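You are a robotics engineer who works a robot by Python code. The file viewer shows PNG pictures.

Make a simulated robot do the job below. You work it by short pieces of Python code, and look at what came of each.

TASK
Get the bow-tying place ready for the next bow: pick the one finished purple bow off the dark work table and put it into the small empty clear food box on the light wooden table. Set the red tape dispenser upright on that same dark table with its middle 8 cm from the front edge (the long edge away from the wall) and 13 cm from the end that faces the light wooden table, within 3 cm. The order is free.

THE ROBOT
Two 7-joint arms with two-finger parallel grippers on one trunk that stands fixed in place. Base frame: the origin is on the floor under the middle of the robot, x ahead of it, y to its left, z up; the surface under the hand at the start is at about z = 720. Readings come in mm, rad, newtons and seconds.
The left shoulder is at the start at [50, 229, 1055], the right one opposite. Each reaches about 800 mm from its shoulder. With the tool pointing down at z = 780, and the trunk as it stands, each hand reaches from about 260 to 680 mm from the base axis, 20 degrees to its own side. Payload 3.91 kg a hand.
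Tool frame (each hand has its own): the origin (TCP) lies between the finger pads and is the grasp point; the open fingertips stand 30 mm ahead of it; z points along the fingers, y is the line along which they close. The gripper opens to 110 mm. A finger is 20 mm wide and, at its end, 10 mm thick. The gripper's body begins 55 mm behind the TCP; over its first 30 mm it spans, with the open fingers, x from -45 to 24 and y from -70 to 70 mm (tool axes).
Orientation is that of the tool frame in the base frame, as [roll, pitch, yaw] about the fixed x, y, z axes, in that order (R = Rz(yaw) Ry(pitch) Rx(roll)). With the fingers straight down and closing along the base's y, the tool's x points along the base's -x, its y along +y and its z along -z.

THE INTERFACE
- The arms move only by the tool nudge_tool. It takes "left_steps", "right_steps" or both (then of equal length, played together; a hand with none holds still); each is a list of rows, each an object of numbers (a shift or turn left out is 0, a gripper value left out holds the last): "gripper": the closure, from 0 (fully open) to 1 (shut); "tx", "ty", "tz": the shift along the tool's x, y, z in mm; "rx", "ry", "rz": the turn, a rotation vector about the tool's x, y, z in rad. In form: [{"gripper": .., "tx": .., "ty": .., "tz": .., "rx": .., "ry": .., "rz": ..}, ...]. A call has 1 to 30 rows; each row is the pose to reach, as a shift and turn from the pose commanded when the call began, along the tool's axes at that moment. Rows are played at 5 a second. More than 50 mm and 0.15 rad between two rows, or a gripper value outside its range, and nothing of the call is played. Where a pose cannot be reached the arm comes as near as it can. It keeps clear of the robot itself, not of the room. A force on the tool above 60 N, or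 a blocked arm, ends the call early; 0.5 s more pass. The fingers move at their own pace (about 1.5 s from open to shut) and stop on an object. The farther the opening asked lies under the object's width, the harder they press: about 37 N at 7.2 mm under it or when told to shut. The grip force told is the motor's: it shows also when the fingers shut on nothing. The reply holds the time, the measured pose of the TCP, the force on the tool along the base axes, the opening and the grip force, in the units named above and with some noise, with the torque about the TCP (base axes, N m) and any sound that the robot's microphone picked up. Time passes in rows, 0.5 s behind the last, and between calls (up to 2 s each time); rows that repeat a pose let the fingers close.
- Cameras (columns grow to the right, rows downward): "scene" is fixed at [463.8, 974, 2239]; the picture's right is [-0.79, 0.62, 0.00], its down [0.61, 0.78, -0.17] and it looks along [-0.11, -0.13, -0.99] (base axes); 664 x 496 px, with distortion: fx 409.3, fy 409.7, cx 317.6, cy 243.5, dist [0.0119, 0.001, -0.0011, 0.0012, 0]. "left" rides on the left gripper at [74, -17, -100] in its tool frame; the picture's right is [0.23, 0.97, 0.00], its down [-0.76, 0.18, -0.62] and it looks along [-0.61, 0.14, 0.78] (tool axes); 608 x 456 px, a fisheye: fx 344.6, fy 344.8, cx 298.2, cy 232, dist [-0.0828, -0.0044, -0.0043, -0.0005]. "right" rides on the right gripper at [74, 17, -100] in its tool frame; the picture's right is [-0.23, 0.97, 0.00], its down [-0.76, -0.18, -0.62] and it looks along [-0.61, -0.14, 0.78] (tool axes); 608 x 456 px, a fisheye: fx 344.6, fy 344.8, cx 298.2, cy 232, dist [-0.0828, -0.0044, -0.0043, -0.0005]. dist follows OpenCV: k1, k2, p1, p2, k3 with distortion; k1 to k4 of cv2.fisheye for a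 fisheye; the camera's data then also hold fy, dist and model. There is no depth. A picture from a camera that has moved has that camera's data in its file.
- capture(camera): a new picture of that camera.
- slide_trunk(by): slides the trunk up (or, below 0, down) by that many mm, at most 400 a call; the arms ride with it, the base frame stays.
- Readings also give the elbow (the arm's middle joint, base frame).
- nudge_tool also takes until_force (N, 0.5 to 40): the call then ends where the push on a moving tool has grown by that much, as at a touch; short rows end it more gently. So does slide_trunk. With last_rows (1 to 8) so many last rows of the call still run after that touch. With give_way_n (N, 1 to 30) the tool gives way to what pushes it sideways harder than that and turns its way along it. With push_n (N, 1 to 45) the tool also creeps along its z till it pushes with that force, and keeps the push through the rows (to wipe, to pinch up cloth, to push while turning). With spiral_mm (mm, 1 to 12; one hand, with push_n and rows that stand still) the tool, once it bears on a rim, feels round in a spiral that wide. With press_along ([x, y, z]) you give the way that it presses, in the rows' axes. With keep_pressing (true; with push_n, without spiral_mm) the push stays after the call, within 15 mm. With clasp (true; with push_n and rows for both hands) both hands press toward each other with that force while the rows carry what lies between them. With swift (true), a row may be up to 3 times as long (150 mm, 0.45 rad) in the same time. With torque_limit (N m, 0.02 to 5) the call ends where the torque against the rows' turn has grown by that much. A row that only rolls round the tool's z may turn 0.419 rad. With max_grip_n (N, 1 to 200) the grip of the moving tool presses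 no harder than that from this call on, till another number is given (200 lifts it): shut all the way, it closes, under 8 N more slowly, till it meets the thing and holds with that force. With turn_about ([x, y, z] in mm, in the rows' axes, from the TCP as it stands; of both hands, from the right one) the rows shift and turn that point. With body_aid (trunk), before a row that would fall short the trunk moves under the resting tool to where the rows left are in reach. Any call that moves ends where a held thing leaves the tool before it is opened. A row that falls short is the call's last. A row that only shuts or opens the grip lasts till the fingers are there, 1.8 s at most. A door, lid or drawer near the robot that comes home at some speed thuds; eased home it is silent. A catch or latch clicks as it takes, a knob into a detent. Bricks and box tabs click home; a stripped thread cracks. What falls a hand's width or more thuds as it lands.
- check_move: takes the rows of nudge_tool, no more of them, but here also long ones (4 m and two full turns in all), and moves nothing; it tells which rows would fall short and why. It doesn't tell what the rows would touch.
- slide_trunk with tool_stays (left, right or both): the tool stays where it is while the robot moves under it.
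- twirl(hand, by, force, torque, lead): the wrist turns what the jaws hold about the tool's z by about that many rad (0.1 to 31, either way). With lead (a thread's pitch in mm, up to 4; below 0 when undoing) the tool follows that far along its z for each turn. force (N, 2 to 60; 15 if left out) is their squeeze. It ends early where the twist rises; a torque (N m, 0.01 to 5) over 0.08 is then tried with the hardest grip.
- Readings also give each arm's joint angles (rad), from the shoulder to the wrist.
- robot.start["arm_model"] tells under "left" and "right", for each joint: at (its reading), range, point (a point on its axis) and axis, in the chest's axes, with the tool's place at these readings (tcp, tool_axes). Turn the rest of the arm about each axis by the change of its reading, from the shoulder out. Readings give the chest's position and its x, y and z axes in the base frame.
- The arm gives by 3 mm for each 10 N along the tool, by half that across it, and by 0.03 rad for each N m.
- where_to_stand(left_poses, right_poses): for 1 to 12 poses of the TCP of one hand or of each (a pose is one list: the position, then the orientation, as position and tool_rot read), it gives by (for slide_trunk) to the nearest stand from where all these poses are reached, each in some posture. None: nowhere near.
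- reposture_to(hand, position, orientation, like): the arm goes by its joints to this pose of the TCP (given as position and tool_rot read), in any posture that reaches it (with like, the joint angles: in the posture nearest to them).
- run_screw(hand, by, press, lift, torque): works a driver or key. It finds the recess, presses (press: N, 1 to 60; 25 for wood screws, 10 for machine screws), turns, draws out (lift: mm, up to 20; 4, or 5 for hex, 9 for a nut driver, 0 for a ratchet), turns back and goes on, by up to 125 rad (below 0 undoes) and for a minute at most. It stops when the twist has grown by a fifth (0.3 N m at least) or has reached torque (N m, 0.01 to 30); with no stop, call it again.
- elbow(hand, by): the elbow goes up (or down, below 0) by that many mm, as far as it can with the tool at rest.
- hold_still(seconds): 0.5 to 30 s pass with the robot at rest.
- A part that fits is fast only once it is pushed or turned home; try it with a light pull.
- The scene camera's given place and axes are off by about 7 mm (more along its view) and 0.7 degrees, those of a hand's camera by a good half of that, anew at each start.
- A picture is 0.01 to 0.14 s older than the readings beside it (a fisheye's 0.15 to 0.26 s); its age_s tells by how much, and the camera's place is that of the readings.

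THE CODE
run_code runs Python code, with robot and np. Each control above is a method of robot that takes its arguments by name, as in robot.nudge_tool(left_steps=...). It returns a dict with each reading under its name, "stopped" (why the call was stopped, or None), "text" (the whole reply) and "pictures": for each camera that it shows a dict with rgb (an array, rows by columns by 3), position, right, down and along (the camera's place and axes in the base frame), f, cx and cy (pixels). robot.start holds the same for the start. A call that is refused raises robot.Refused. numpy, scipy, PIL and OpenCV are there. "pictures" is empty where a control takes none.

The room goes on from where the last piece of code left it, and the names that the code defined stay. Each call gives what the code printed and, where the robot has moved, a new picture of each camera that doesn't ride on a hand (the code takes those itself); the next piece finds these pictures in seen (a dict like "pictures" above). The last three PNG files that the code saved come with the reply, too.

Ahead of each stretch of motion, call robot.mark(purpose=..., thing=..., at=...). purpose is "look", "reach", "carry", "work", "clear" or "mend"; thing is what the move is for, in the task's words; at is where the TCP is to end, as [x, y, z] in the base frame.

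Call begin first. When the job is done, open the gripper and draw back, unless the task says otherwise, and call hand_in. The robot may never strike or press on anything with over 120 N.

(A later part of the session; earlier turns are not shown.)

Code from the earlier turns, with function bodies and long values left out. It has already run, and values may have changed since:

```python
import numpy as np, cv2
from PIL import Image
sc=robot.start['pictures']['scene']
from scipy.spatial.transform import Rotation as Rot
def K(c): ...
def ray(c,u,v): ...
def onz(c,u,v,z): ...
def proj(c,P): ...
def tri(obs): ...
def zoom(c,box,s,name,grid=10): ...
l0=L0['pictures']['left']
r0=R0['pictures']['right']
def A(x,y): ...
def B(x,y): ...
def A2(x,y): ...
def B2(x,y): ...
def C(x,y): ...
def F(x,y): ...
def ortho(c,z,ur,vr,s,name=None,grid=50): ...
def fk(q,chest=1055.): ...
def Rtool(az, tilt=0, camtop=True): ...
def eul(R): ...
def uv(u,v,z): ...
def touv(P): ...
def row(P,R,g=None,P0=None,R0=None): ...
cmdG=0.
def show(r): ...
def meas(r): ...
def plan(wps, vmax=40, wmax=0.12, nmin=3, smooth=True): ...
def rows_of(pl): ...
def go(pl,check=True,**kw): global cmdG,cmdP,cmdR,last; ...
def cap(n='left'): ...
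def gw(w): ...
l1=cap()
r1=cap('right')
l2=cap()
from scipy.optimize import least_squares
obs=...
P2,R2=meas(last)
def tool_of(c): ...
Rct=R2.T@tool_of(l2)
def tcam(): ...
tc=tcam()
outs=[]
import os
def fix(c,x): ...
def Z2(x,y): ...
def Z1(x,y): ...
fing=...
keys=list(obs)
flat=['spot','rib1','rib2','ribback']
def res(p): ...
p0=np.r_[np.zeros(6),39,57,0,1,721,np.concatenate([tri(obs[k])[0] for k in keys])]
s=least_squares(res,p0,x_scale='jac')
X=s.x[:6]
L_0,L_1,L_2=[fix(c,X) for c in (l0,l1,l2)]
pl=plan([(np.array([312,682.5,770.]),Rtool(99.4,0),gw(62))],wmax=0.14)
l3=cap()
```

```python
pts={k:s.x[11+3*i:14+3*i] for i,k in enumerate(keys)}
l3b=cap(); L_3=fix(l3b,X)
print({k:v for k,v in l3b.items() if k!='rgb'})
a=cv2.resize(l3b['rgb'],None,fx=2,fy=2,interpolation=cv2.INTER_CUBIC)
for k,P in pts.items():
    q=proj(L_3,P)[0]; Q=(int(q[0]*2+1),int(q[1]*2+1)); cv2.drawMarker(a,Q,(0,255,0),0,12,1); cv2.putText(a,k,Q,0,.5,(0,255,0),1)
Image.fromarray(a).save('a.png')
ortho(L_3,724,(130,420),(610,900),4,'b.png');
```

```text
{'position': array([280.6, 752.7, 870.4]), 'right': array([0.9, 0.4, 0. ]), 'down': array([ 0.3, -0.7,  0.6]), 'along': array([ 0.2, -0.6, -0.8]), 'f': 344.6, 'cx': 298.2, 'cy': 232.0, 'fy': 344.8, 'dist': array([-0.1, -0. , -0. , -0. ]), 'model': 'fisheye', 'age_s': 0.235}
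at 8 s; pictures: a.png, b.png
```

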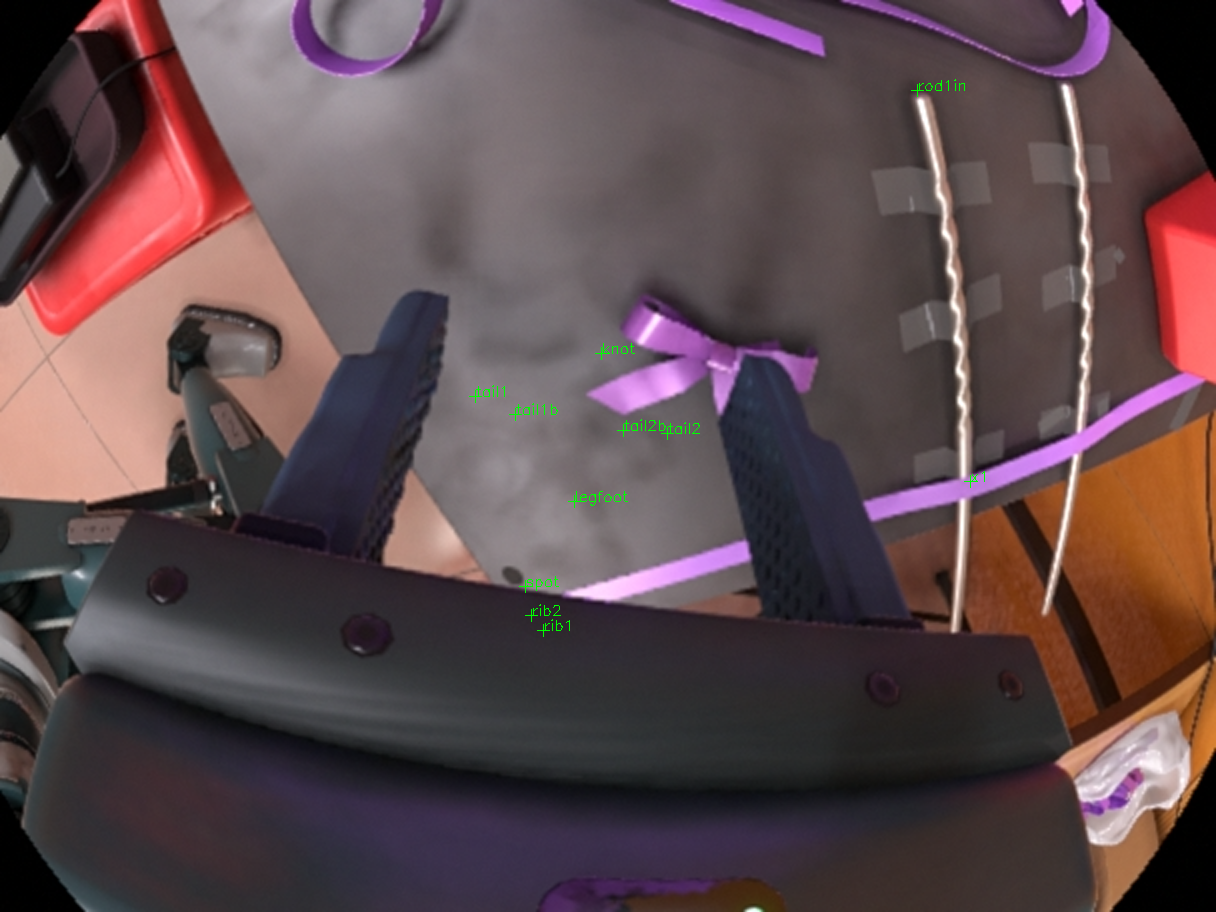

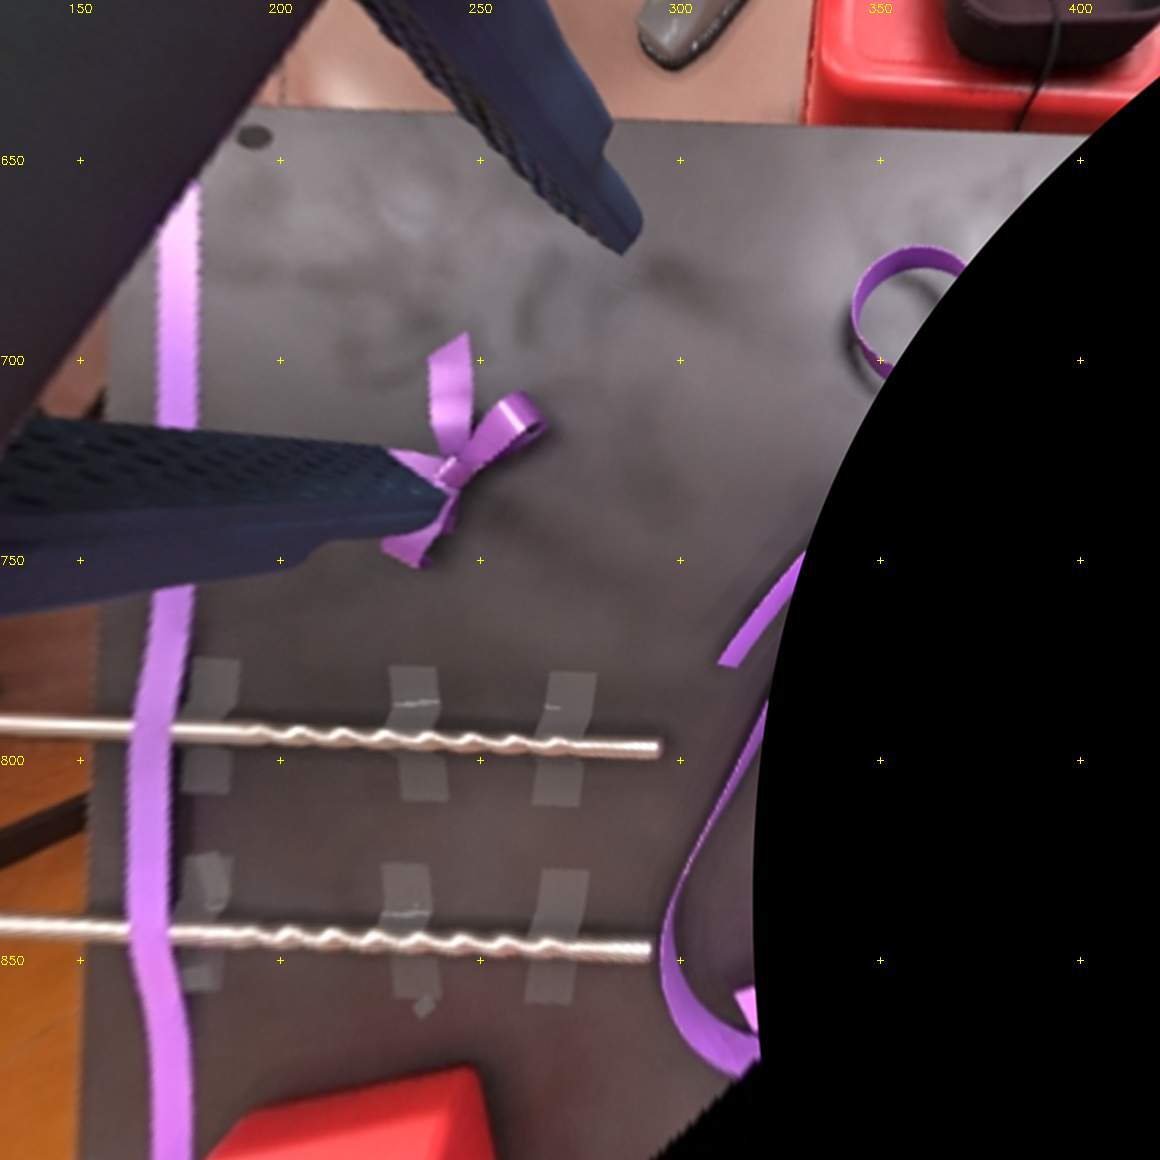

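```python
def O3(x,y): return tuple(proj(L_3,uv(130+x/4,610+y/4,724))[0])
def O2(x,y): return tuple(proj(l2,uv(130+x/4,610+y/4,724))[0])
def O0(x,y): return tuple(proj(l0,uv(80+x/2.5,590+y/2.5,725))[0])
ob={k:list(obs[k]) for k in ('spot','rib1','rib2','legfoot','fan','ribback','rod1in','tail1','tail2','tail1b','tail2b','knot')}
ob['spot'].append((l3b,*O3(254,137)))
ob['rod1in'].append((l3b,*O3(660,748)))
ob['rod2in']=[(l0,*B(574,497)),(l3b,*O3(651,952))]
ob['t1']=[(l2,*O2(385,659)),(l3b,*O3(389,666)),(l0,*O0(356,454))]
ob['t2']=[(l2,*O2(433,659)),(l3b,*O3(437,667))]
ob['t3']=[(l2,*O2(402,791)),(l3b,*O3(402,800))]
ob['t4']=[(l2,*O2(448,792)),(l3b,*O3(449,801))]
ob['t5']=[(l2,*O2(544,658)),(l3b,*O3(549,671)),(l0,*O0(457,452))]
ob['t6']=[(l2,*O2(387,853)),(l3b,*O3(381,863))]
ob['t7']=[(l2,*O2(433,853)),(l3b,*O3(429,865))]
ob['t8']=[(l2,*O2(235,662)),(l3b,*O3(241,660))]
ob['speck']=[(l0,*B(473,580)),(l2,*O2(435,990)),(l3b,*O3(424,1006))]
flat=['spot','rib1','rib2','ribback','speck']+['t%d'%i for i in range(1,9)]
keys=list(ob)
def res(p,sp=1):
    x=p[:6]; out=list(x[:3]/3/sp)+list(x[3:6]/0.006/sp)
    for i,k in enumerate(keys):
        Xx=p[11+3*i:14+3*i]
        for c,u,v in ob[k]: out+=list((proj(fix(c,x),Xx)[0]-[u,v])/0.7)
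        if k in flat: out.append((Xx[2]-p[10])/0.7)
    for j,sg,xx,u,v in fing: out+=list((proj(fix(tc,x),[xx*p[9],sg*p[6+j],30+p[8]])[0]-[u,v])/1.0)
    out+=[p[8]/1.0,(p[9]-1)/.1]
    return np.array(out)
p0=np.r_[np.zeros(6),39,57,0,1,721,np.concatenate([tri(ob[k])[0] for k in keys])]
s=least_squares(res,p0,x_scale='jac'); X2=s.x[:6]
print(X2[:3],np.degrees(X2[3:]).round(2).tolist(),s.x[6:11],np.sqrt(np.mean(s.fun**2)))
for i,k in enumerate(keys):
    P=s.x[11+3*i:14+3*i]; print(k,touv(P),[ (proj(fix(c,X2),P)[0]-[u,v]).round(1).tolist() for c,u,v in ob[k]])
```

```text
[ 1.  -0.4 -2.3] [-0.26, 0.41, 0.58] [ 39.5  58.    0.3   1.  724.7] 0.8896756173802188
spot [188.4 644.2 723.8] [[0.8, -1.4], [0.2, -1.7], [1.7, -2.1], [3.3, 2.9]]
rib1 [163.5 640.  724.8] [[0.2, -0.6], [-0.2, 0.4], [0.1, -0.0]]
rib2 [172.7 640.1 724.9] [[0.3, -0.1], [-0.3, 0.3], [0.0, -0.2]]
legfoot [-358.8  416.9   14.8] [[0.3, -0.8], [-0.6, 0.2], [0.4, 0.6]]
fan [ 203.  1044.8  854.1] [[0.1, -0.0], [-0.1, 0.0]]
ribback [181.5 990.6 724.8] [[0.5, 0.1], [-0.5, -0.2]]
rod1in [297.5 795.1 730. ] [[0.0, 0.4], [-0.1, 1.1], [-0.6, -0.1]]
tail1 [257.9 666.  725.4] [[0.3, -0.2], [-0.3, 0.6], [-0.1, -0.3]]
tail2 [228.9 707.6 727.9] [[0.3, -0.2], [-0.2, -0.2], [0.0, 0.2]]
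tail1b [249.4 673.4 726.8] [[0.2, -0.5], [-0.2, 0.5], [-0.0, -0.1]]
tail2b [234.1 697.4 727.6] [[-0.1, -0.7], [-0.1, 0.7], [0.0, -0.1]]
knot [258.7 701.2 729.8] [[0.1, 0.2], [-0.0, 0.6], [-0.1, -0.4]]
rod2in [296.2 842.5 732.8] [[-0.1, -0.1], [0.0, -0.0]]
t1 [227.3 777.6 724.5] [[0.4, 0.3], [0.1, 0.2], [-0.4, -0.8]]
t2 [239.5 777.7 724.5] [[0.3, 0.2], [-0.1, 0.2]]
t3 [231.2 811.1 724.7] [[-0.1, 0.3], [-0.2, -0.1]]
t4 [242.9 811.3 724.7] [[0.0, 0.1], [-0.1, -0.0]]
t5 [267.7 778.4 724.3] [[0.8, 0.7], [-0.5, 0.3], [-0.5, 0.1]]
t6 [226.7 826.5 725.2] [[-0.8, 0.6], [-0.3, -0.7]]
t7 [238.5 827.1 725. ] [[-0.5, 0.6], [-0.4, -0.5]]
t8 [190.  776.5 724.9] [[-0.0, -0.9], [0.6, 0.2]]
speck [238.3 861.7 725.5] [[-0.6, 0.0], [-1.1, 0.9], [-0.5, -1.1]]
at 8 s; pictures: none, as the robot has not moved
```

```python
s3=cap('scene')
a=zoom(sc,(235,180,345,345),6,'a.png'); b=zoom(s3,(235,180,345,345),6,'a.png')
Image.fromarray(np.hstack([a,b])).save('a.png')
l3c=cap(); L_3=fix(l3c,X2)
zoom(l3c,(280,130,430,230),8,'b.png')
d=np.abs(l3c['rgb'].astype(int)-l3['rgb']).mean(2); print('diff near bow',d[140:215,285:415].mean(),d.mean())
```

```text
diff near bow 8.664786324786323 7.30842663127116
at 8 s; pictures: a.png, b.png
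```

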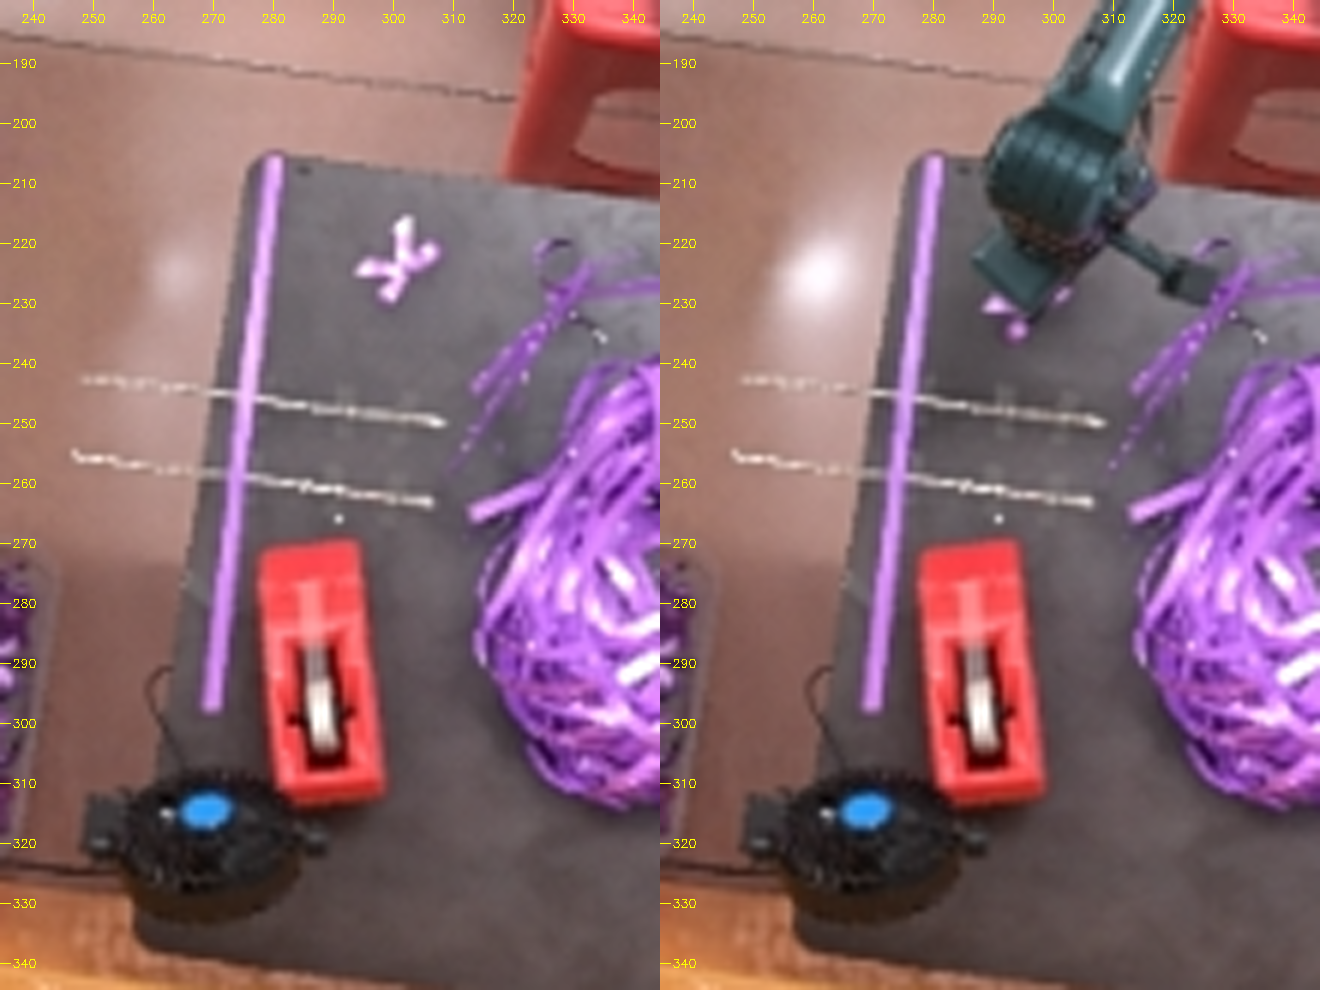

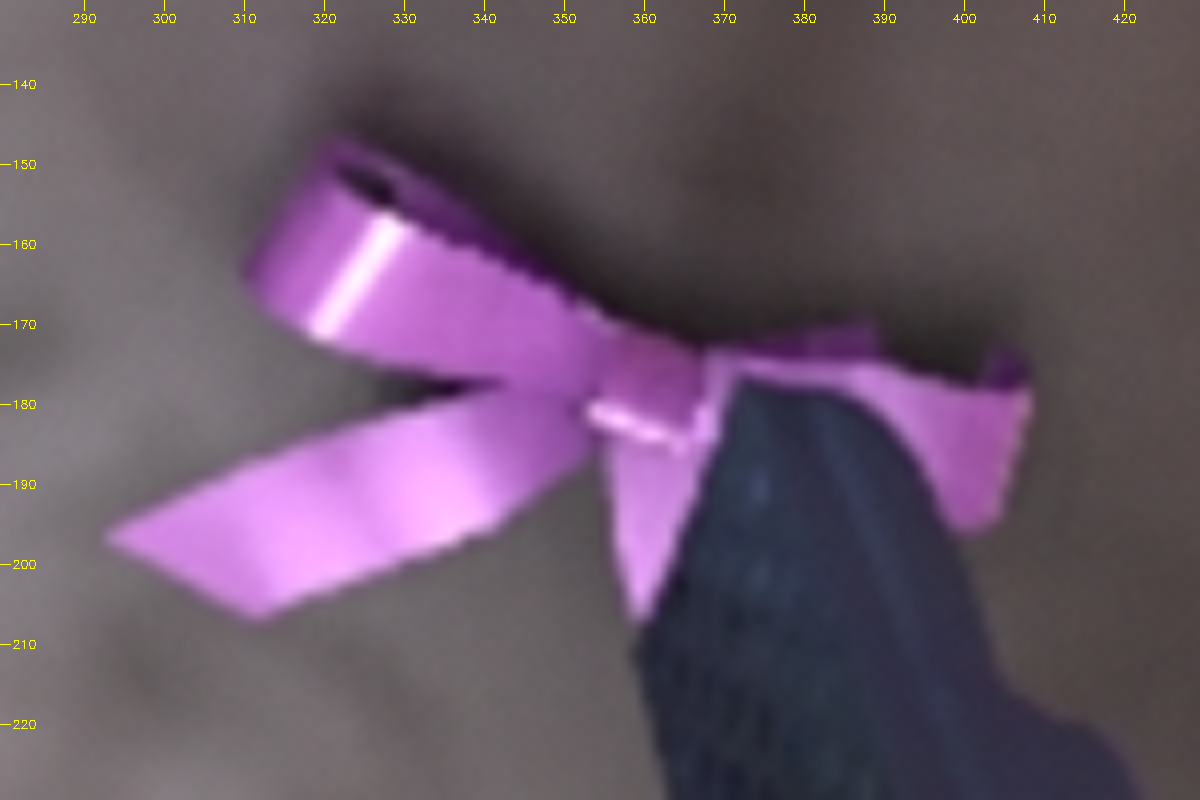

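```python
def Z3(x,y): return (280+x/8-.5,130+y/8-.5)
P3,R3=meas(last)
for n,p,z in (('A in',(243,275),729),('A out',(335,140),728),('B out',(1030,385),731),('B in',(990,535),733),('knot',(650,405),730),('tail1',(103,540),725),('tail1b',(258,620),726)):
    P=onz(L_3,*Z3(*p),z); print(n,P,R3.T@(P-P3))
print('old',[s.x[11+3*keys.index(k):14+3*keys.index(k)] for k in ('knot','tail1','tail1b')])
```

```text
A in [315.2 687.3 729. ] [ 4.1  5.1 41.2]
A out [316.8 697.  728. ] [13.5  8.3 42.2]
B out [362.5 700.9 731. ] [ 9.8 53.9 39.3]
B in [364.8 691.2 733. ] [-0.1 54.6 37.3]
knot [341.3 689.2 730. ] [ 1.8 31.2 40.2]
tail1 [315.5 664.5 725. ] [-18.4   1.7  45.2]
tail1b [326.9 663.1 726. ] [-21.7  12.7  44.2]
old [array([312.9, 678.8, 729.8]), array([288.6, 653.3, 725.4]), array([299.9, 652.5, 726.8])]
at 8 s; pictures: none, as the robot has not moved
```

```python
robot.mark(purpose='reach',thing='finished purple bow',at=[340,692,755])
Rb=Rtool(97,0)
pl=[(np.array(p,float),Rb,gw(62)) for p in ([318,684.5,771],[330,688.7,771],[338.5,691.5,770],[340.3,692.2,766],[340.3,692.2,762])]
r=go(pl)
l4=cap(); L_4=fix(l4,X2)
zoom(l4,(200,110,420,260),5,'b.png');
```

```text
{'stopped': None, 't': 9.7, 'left_position': [340.1, 693.2, 762.0], 'left_tool_rot': [-3.141, 0.001, 1.692], 'left_wrist_force': [1.0, -0.1, -0.4], 'left_torque': [0.05, -0.01, -0.01], 'left_grip_width': 62.5, 'left_grip_force': 0.1, 'left_joint angles': [0.705, 1.367, -0.159, 1.026, 1.122, -1.946, -1.993], 'left_elbow': [106.3, 533.8, 851.9], 'chest position': [-0.2, 0.5, 887.4]}
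  > left joints allow a turn about the tool's z of: [1.047, -4.887]
err [-0.2  1.   0. ] [-1.1  0.5 -1. ]
at 10 s; pictures: scene, b.png
```

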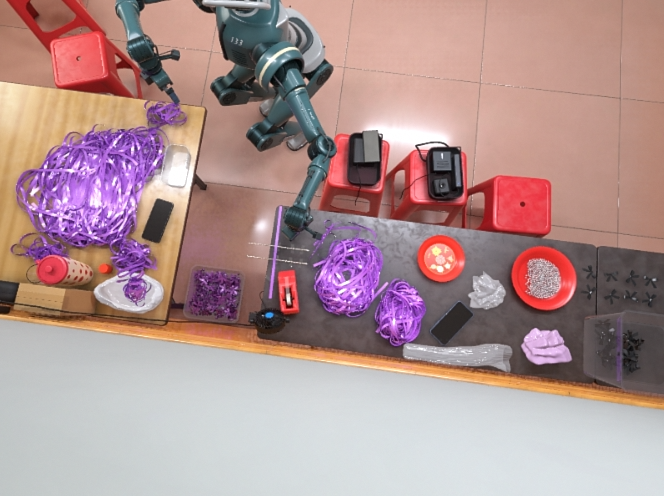

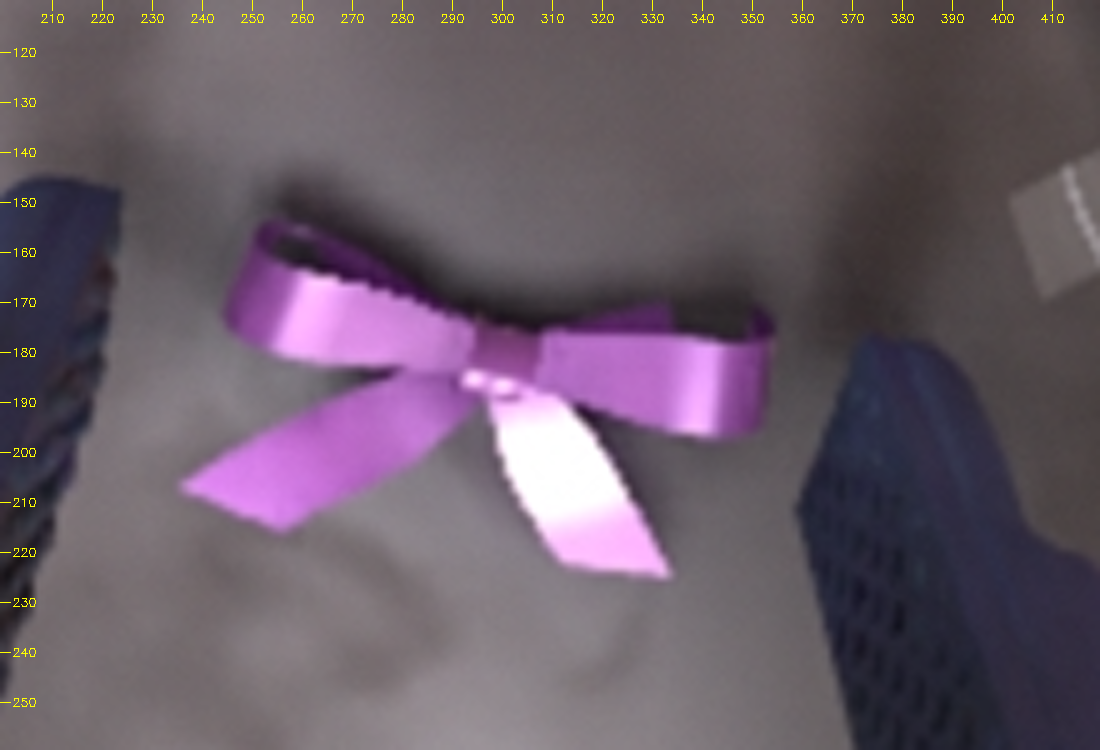

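```python
pl=[(np.array([340.6,692.2,z]),Rb,gw(62)) for z in np.arange(760,746,-2.)]
r=go(pl,until_force=2.5)
```

```text
{'stopped': "stopped in row 7 (left hand): the force on the tool changed by as much as was asked; the commanded pose now lies on the row's line, as far along as the tool got", 't': 11.8, 'left_position': [341.3, 692.2, 749.9], 'left_tool_rot': [-3.141, 0.001, 1.692], 'left_wrist_force': [0.8, -0.3, 0.2], 'left_torque': [0.0, 0.02, 0.04], 'left_grip_width': 62.5, 'left_grip_force': 0.0, 'left_joint angles': [0.621, 1.377, -0.129, 1.042, 1.164, -1.906, -1.976], 'left_elbow': [103.1, 529.6, 847.6], 'chest position': [-0.2, 0.5, 887.4]}
  > left joints allow a turn about the tool's z of: [1.047, -5.061]
  > stopped in row 7 (left hand): the force on the tool changed by as much as was asked; the commanded pose now lies on the row's line, as far along as the tool got
err [0. 0. 0.] [0. 0. 0.]
at 12 s; pictures: scene
```

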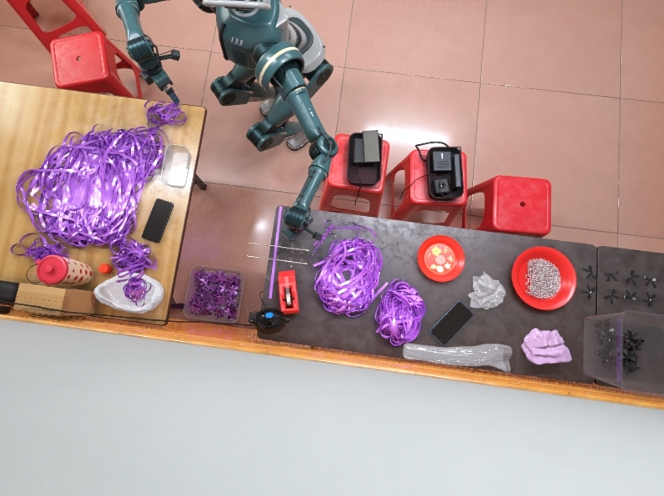

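```python
cmdP=np.array([340.6,692.2,749.9]); cmdR=Rb
Pg=np.array([340.6,692.2,751.])
pl=[(Pg,Rb,gw(56)),(Pg,Rb,gw(30))]
r=go(pl,max_grip_n=4)
l5=cap(); zoom(l5,(200,110,420,260),5,'b.png');
```

```text
{'stopped': None, 't': 13.4, 'left_position': [341.6, 692.3, 751.0], 'left_tool_rot': [3.141, 0.001, 1.692], 'left_wrist_force': [-0.6, -0.5, 0.0], 'left_torque': [-0.01, 0.02, 0.01], 'left_grip_width': 47.1, 'left_grip_force': 2.6, 'left_joint angles': [0.635, 1.374, -0.136, 1.037, 1.155, -1.911, -1.979], 'left_elbow': [104.4, 530.5, 846.3], 'chest position': [-0.2, 0.5, 887.4]}
  > left joints allow a turn about the tool's z of: [1.047, -5.061]
err [1.  0.1 0. ] [-0.9 -0.7 -1. ]
at 13 s; pictures: scene, b.png
```

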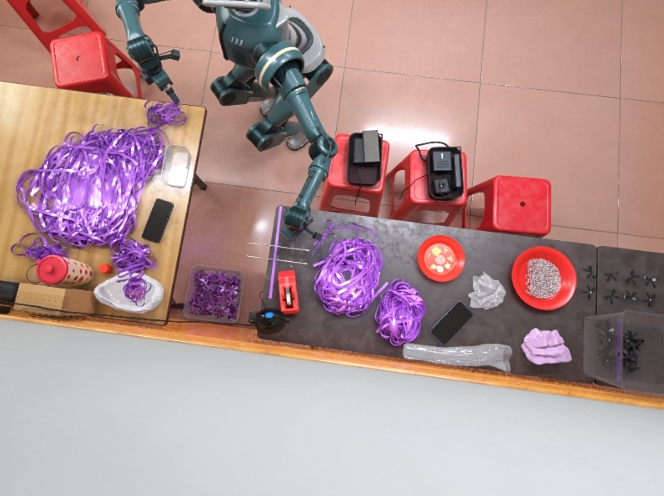

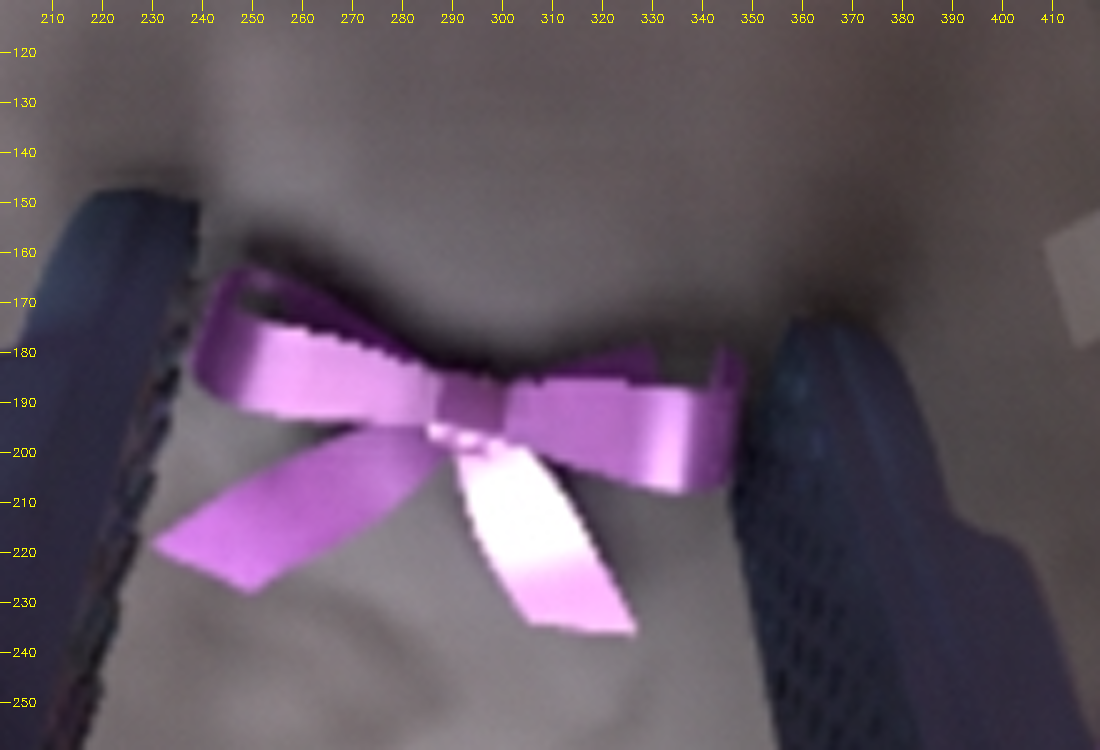

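```python
l5=cap(); zoom(l5,(200,110,420,260),5,'b.png');
L_0,L_1=fix(l0,X2),fix(l1,X2)
ims=[ortho(c,778,(-340,-150),(430,670),3) for c in (r0,r1,L_0,L_1,sc,s3)]
Image.fromarray(np.vstack([np.hstack(ims[:3]),np.hstack(ims[3:])])).save('a.png')
```

```text
at 13 s; pictures: b.png, a.png
```

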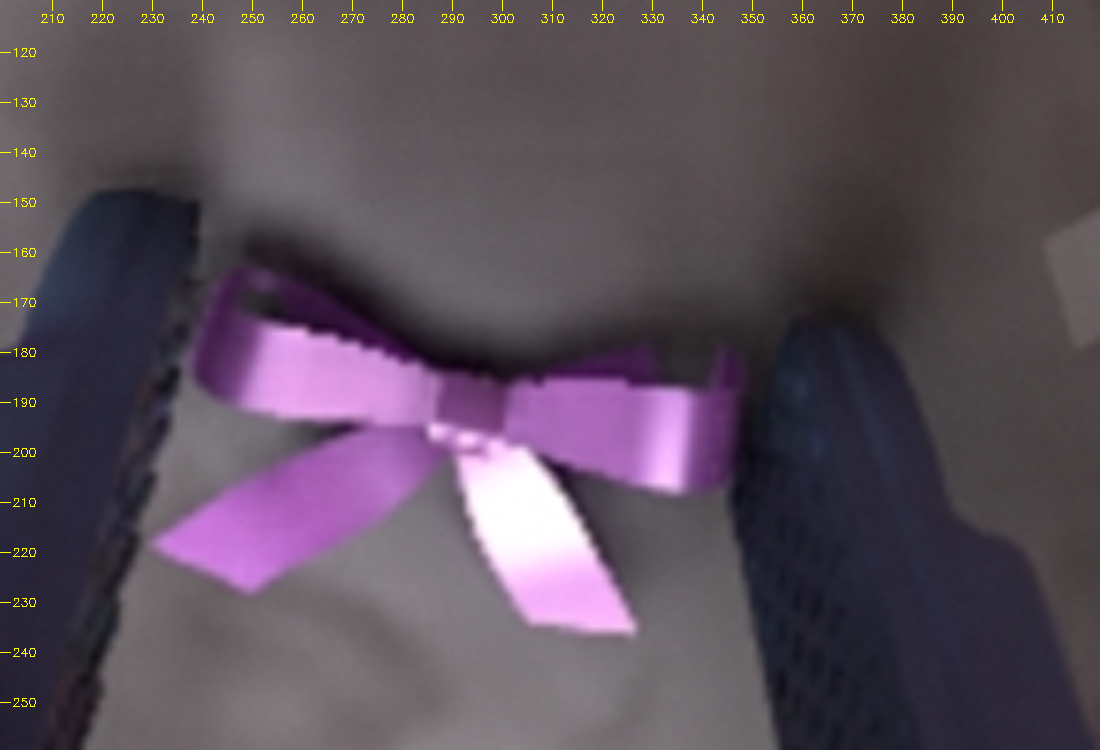

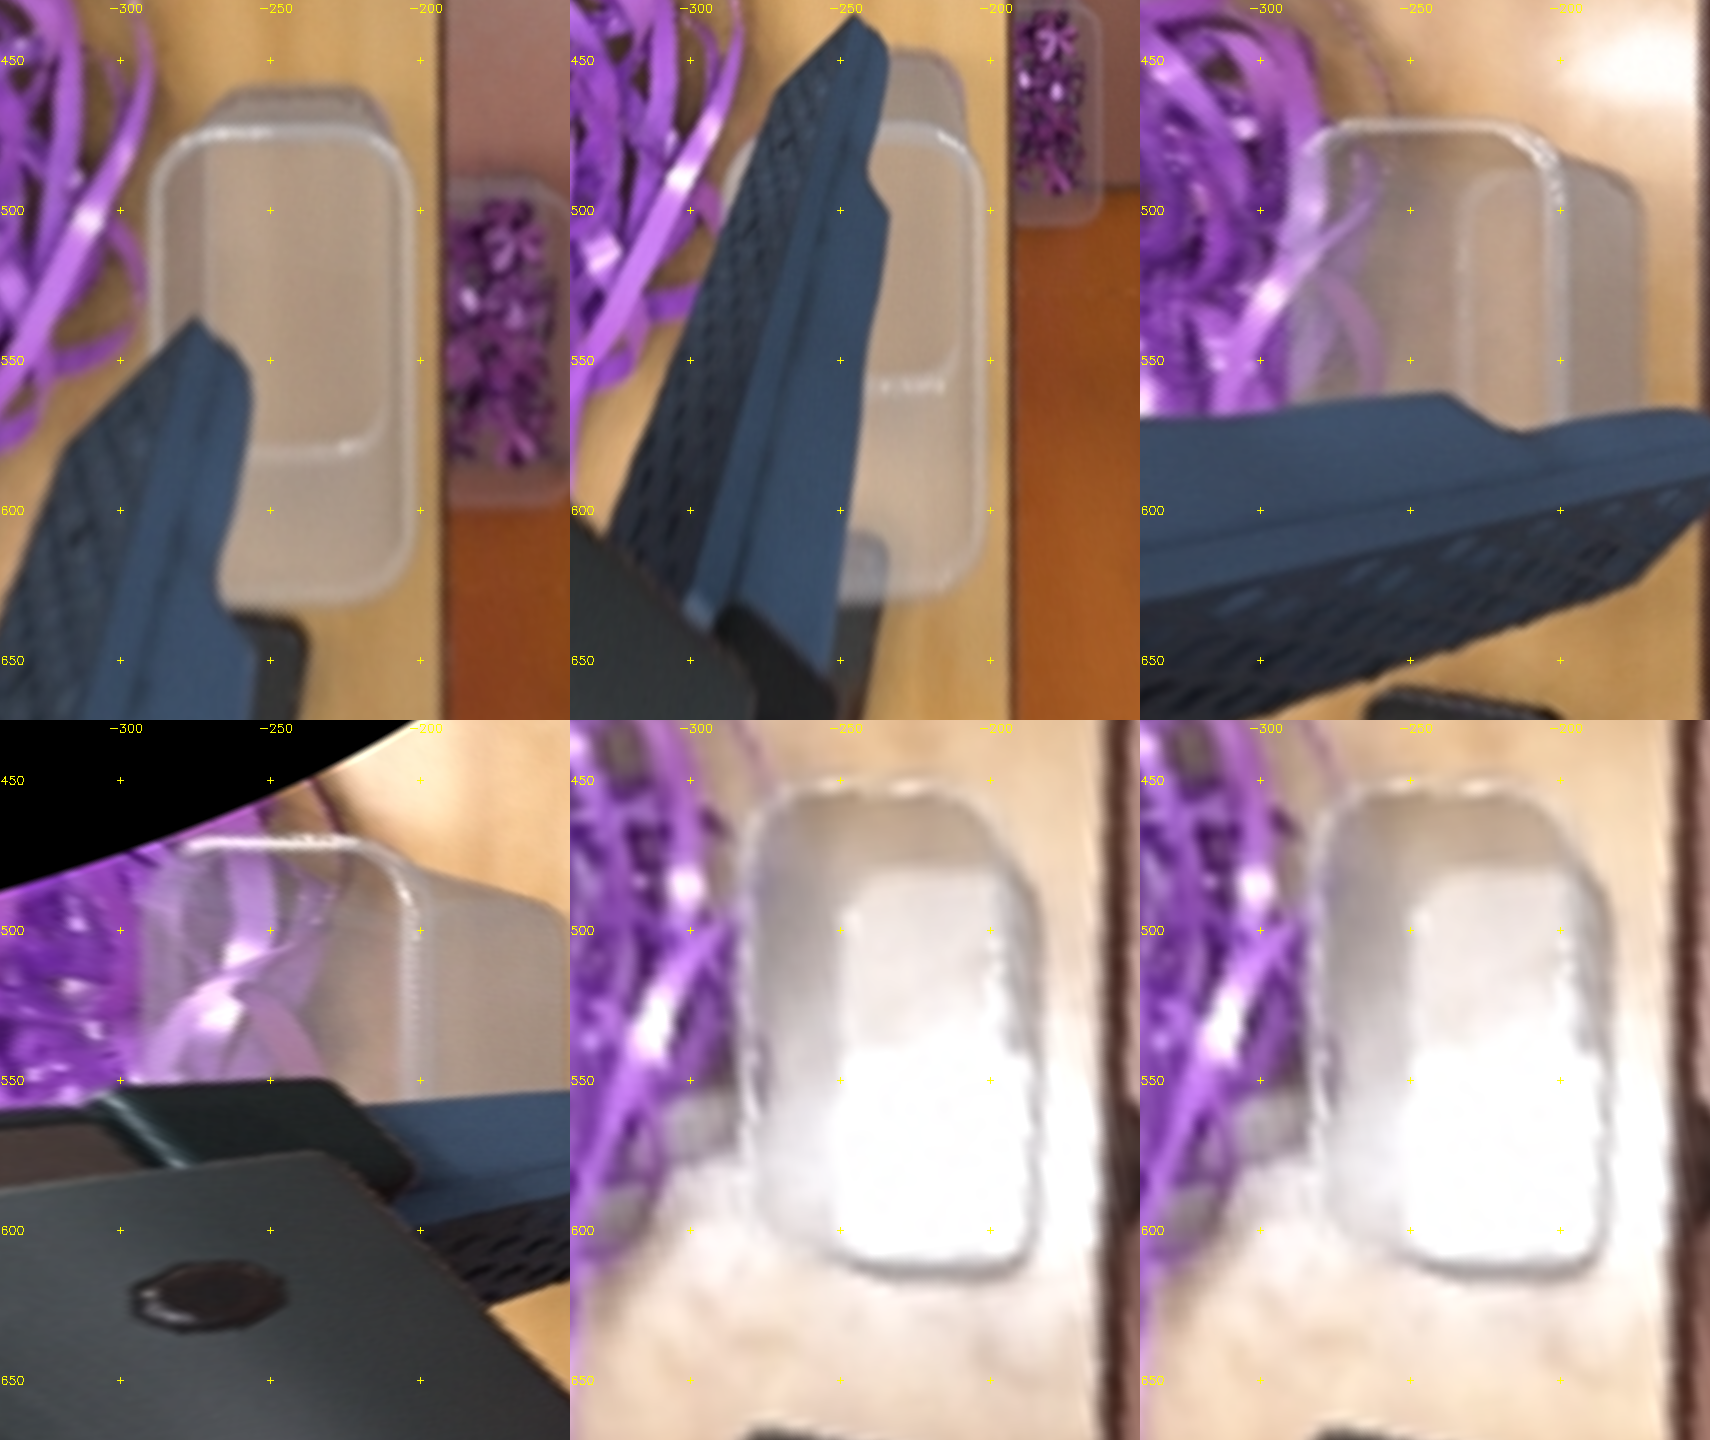

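```python
Pbox=uv(-241,550,0); print(Pbox)
robot.mark(purpose='carry',thing='finished purple bow',at=[float(Pbox[0]),float(Pbox[1]),756])
g=cmdG
pl=[(np.array(p,float),Rb,g) for p in ([340.6,692.2,755],[340.6,691.5,766],[341,688,781],[342,683,792])]
r=go(pl)
l6=cap(); zoom(l6,(200,110,420,260),5,'b.png')
def purple(c,box):
    x0,y0,x1,y1=box; a=c['rgb'][y0:y1,x0:x1].astype(int); m=(a[...,0]-a[...,1]>45)&(a[...,2]-a[...,1]>45)
    ys,xs=np.nonzero(m); return m.sum(),(xs.mean()+x0 if m.any() else 0),(ys.mean()+y0 if m.any() else 0)
pa,pb=purple(l5,(225,150,360,245)),purple(l6,(225,150,360,245)); print(pa,pb)
if abs(pa[1]-pb[1])<5 and abs(pa[2]-pb[2])<5 and pb[0]>0.7*pa[0] and r['left_grip_width']>44:
    pl=plan([(np.array([385,590,835.]),Rtool(106,0),g),(np.array([490,380,845.]),Rtool(124,0),g),(Pbox+[0,0,830.],Rtool(135,0),g)],vmax=42)
    print(len(pl)); r=go(pl)
    l7=cap(); L_7=fix(l7,X2)
    Image.fromarray(l7['rgb']).resize((1216,912),Image.LANCZOS).save('a.png')
```

```text
[559.3 218.5   0. ]
{'stopped': 'stopped in row 4 (left hand): the held thing left the tool; the commanded pose is now the measured one', 't': 14.8, 'left_position': [341.7, 685.8, 786.9], 'left_tool_rot': [3.141, -0.001, 1.692], 'left_wrist_force': [-0.5, -0.9, 0.4], 'left_torque': [-0.02, 0.0, 0.0], 'left_grip_width': 30.0, 'left_grip_force': 0.1, 'left_joint angles': [0.782, 1.361, -0.18, 1.049, 1.101, -2.002, -1.976], 'left_elbow': [110.3, 532.7, 857.7], 'chest position': [-1.3, 0.4, 892.2]}
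  > left joints allow a turn about the tool's z of: [1.047, -4.887]
  > heard: thud
  > stopped in row 4 (left hand): the held thing left the tool; the commanded pose is now the measured one
err [0. 0. 0.] [0. 0. 0.]
(np.int64(2725), np.float64(285.61467889908255), np.float64(200.94935779816512)) (np.int64(0), 0, 0)
at 15 s; pictures: scene, b.png
```

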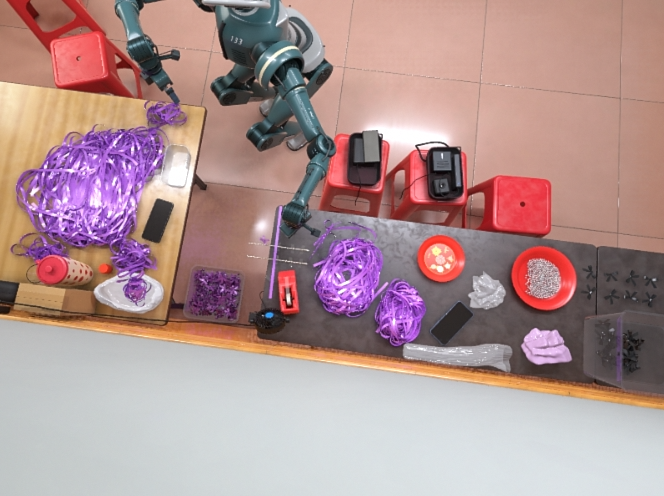

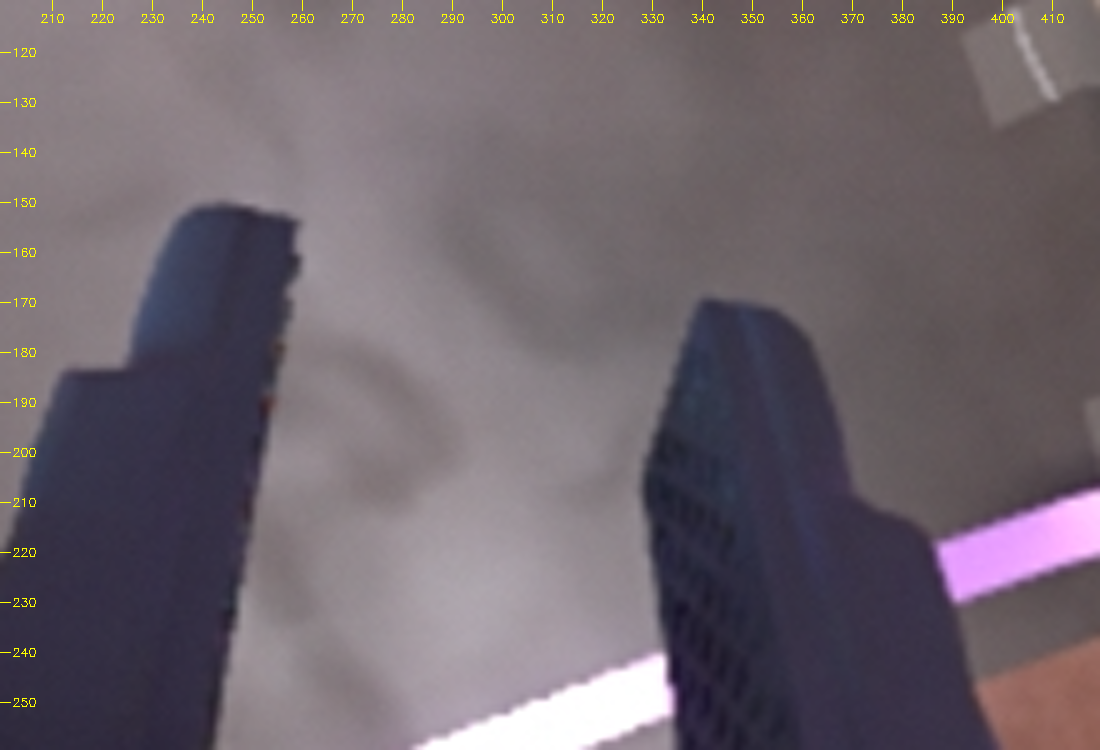

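```python
s4=cap('scene'); l6=cap(); r6=cap('right')
a=zoom(sc,(185,180,325,345),5,'a.png'); b=zoom(s4,(185,180,325,345),5,'a.png')
Image.fromarray(np.hstack([a,b])).save('a.png')
Image.fromarray(l6['rgb']).resize((1216,912),Image.LANCZOS).save('b.png')
Image.fromarray(r6['rgb']).resize((1216,912),Image.LANCZOS).save('c.png')
print(onz(s4,263,241,0),onz(s4,263,241,725))
```

```text
[453.7 469.4   0. ] [457.  632.8 725. ]
at 15 s; pictures: a.png, b.png, c.png
```

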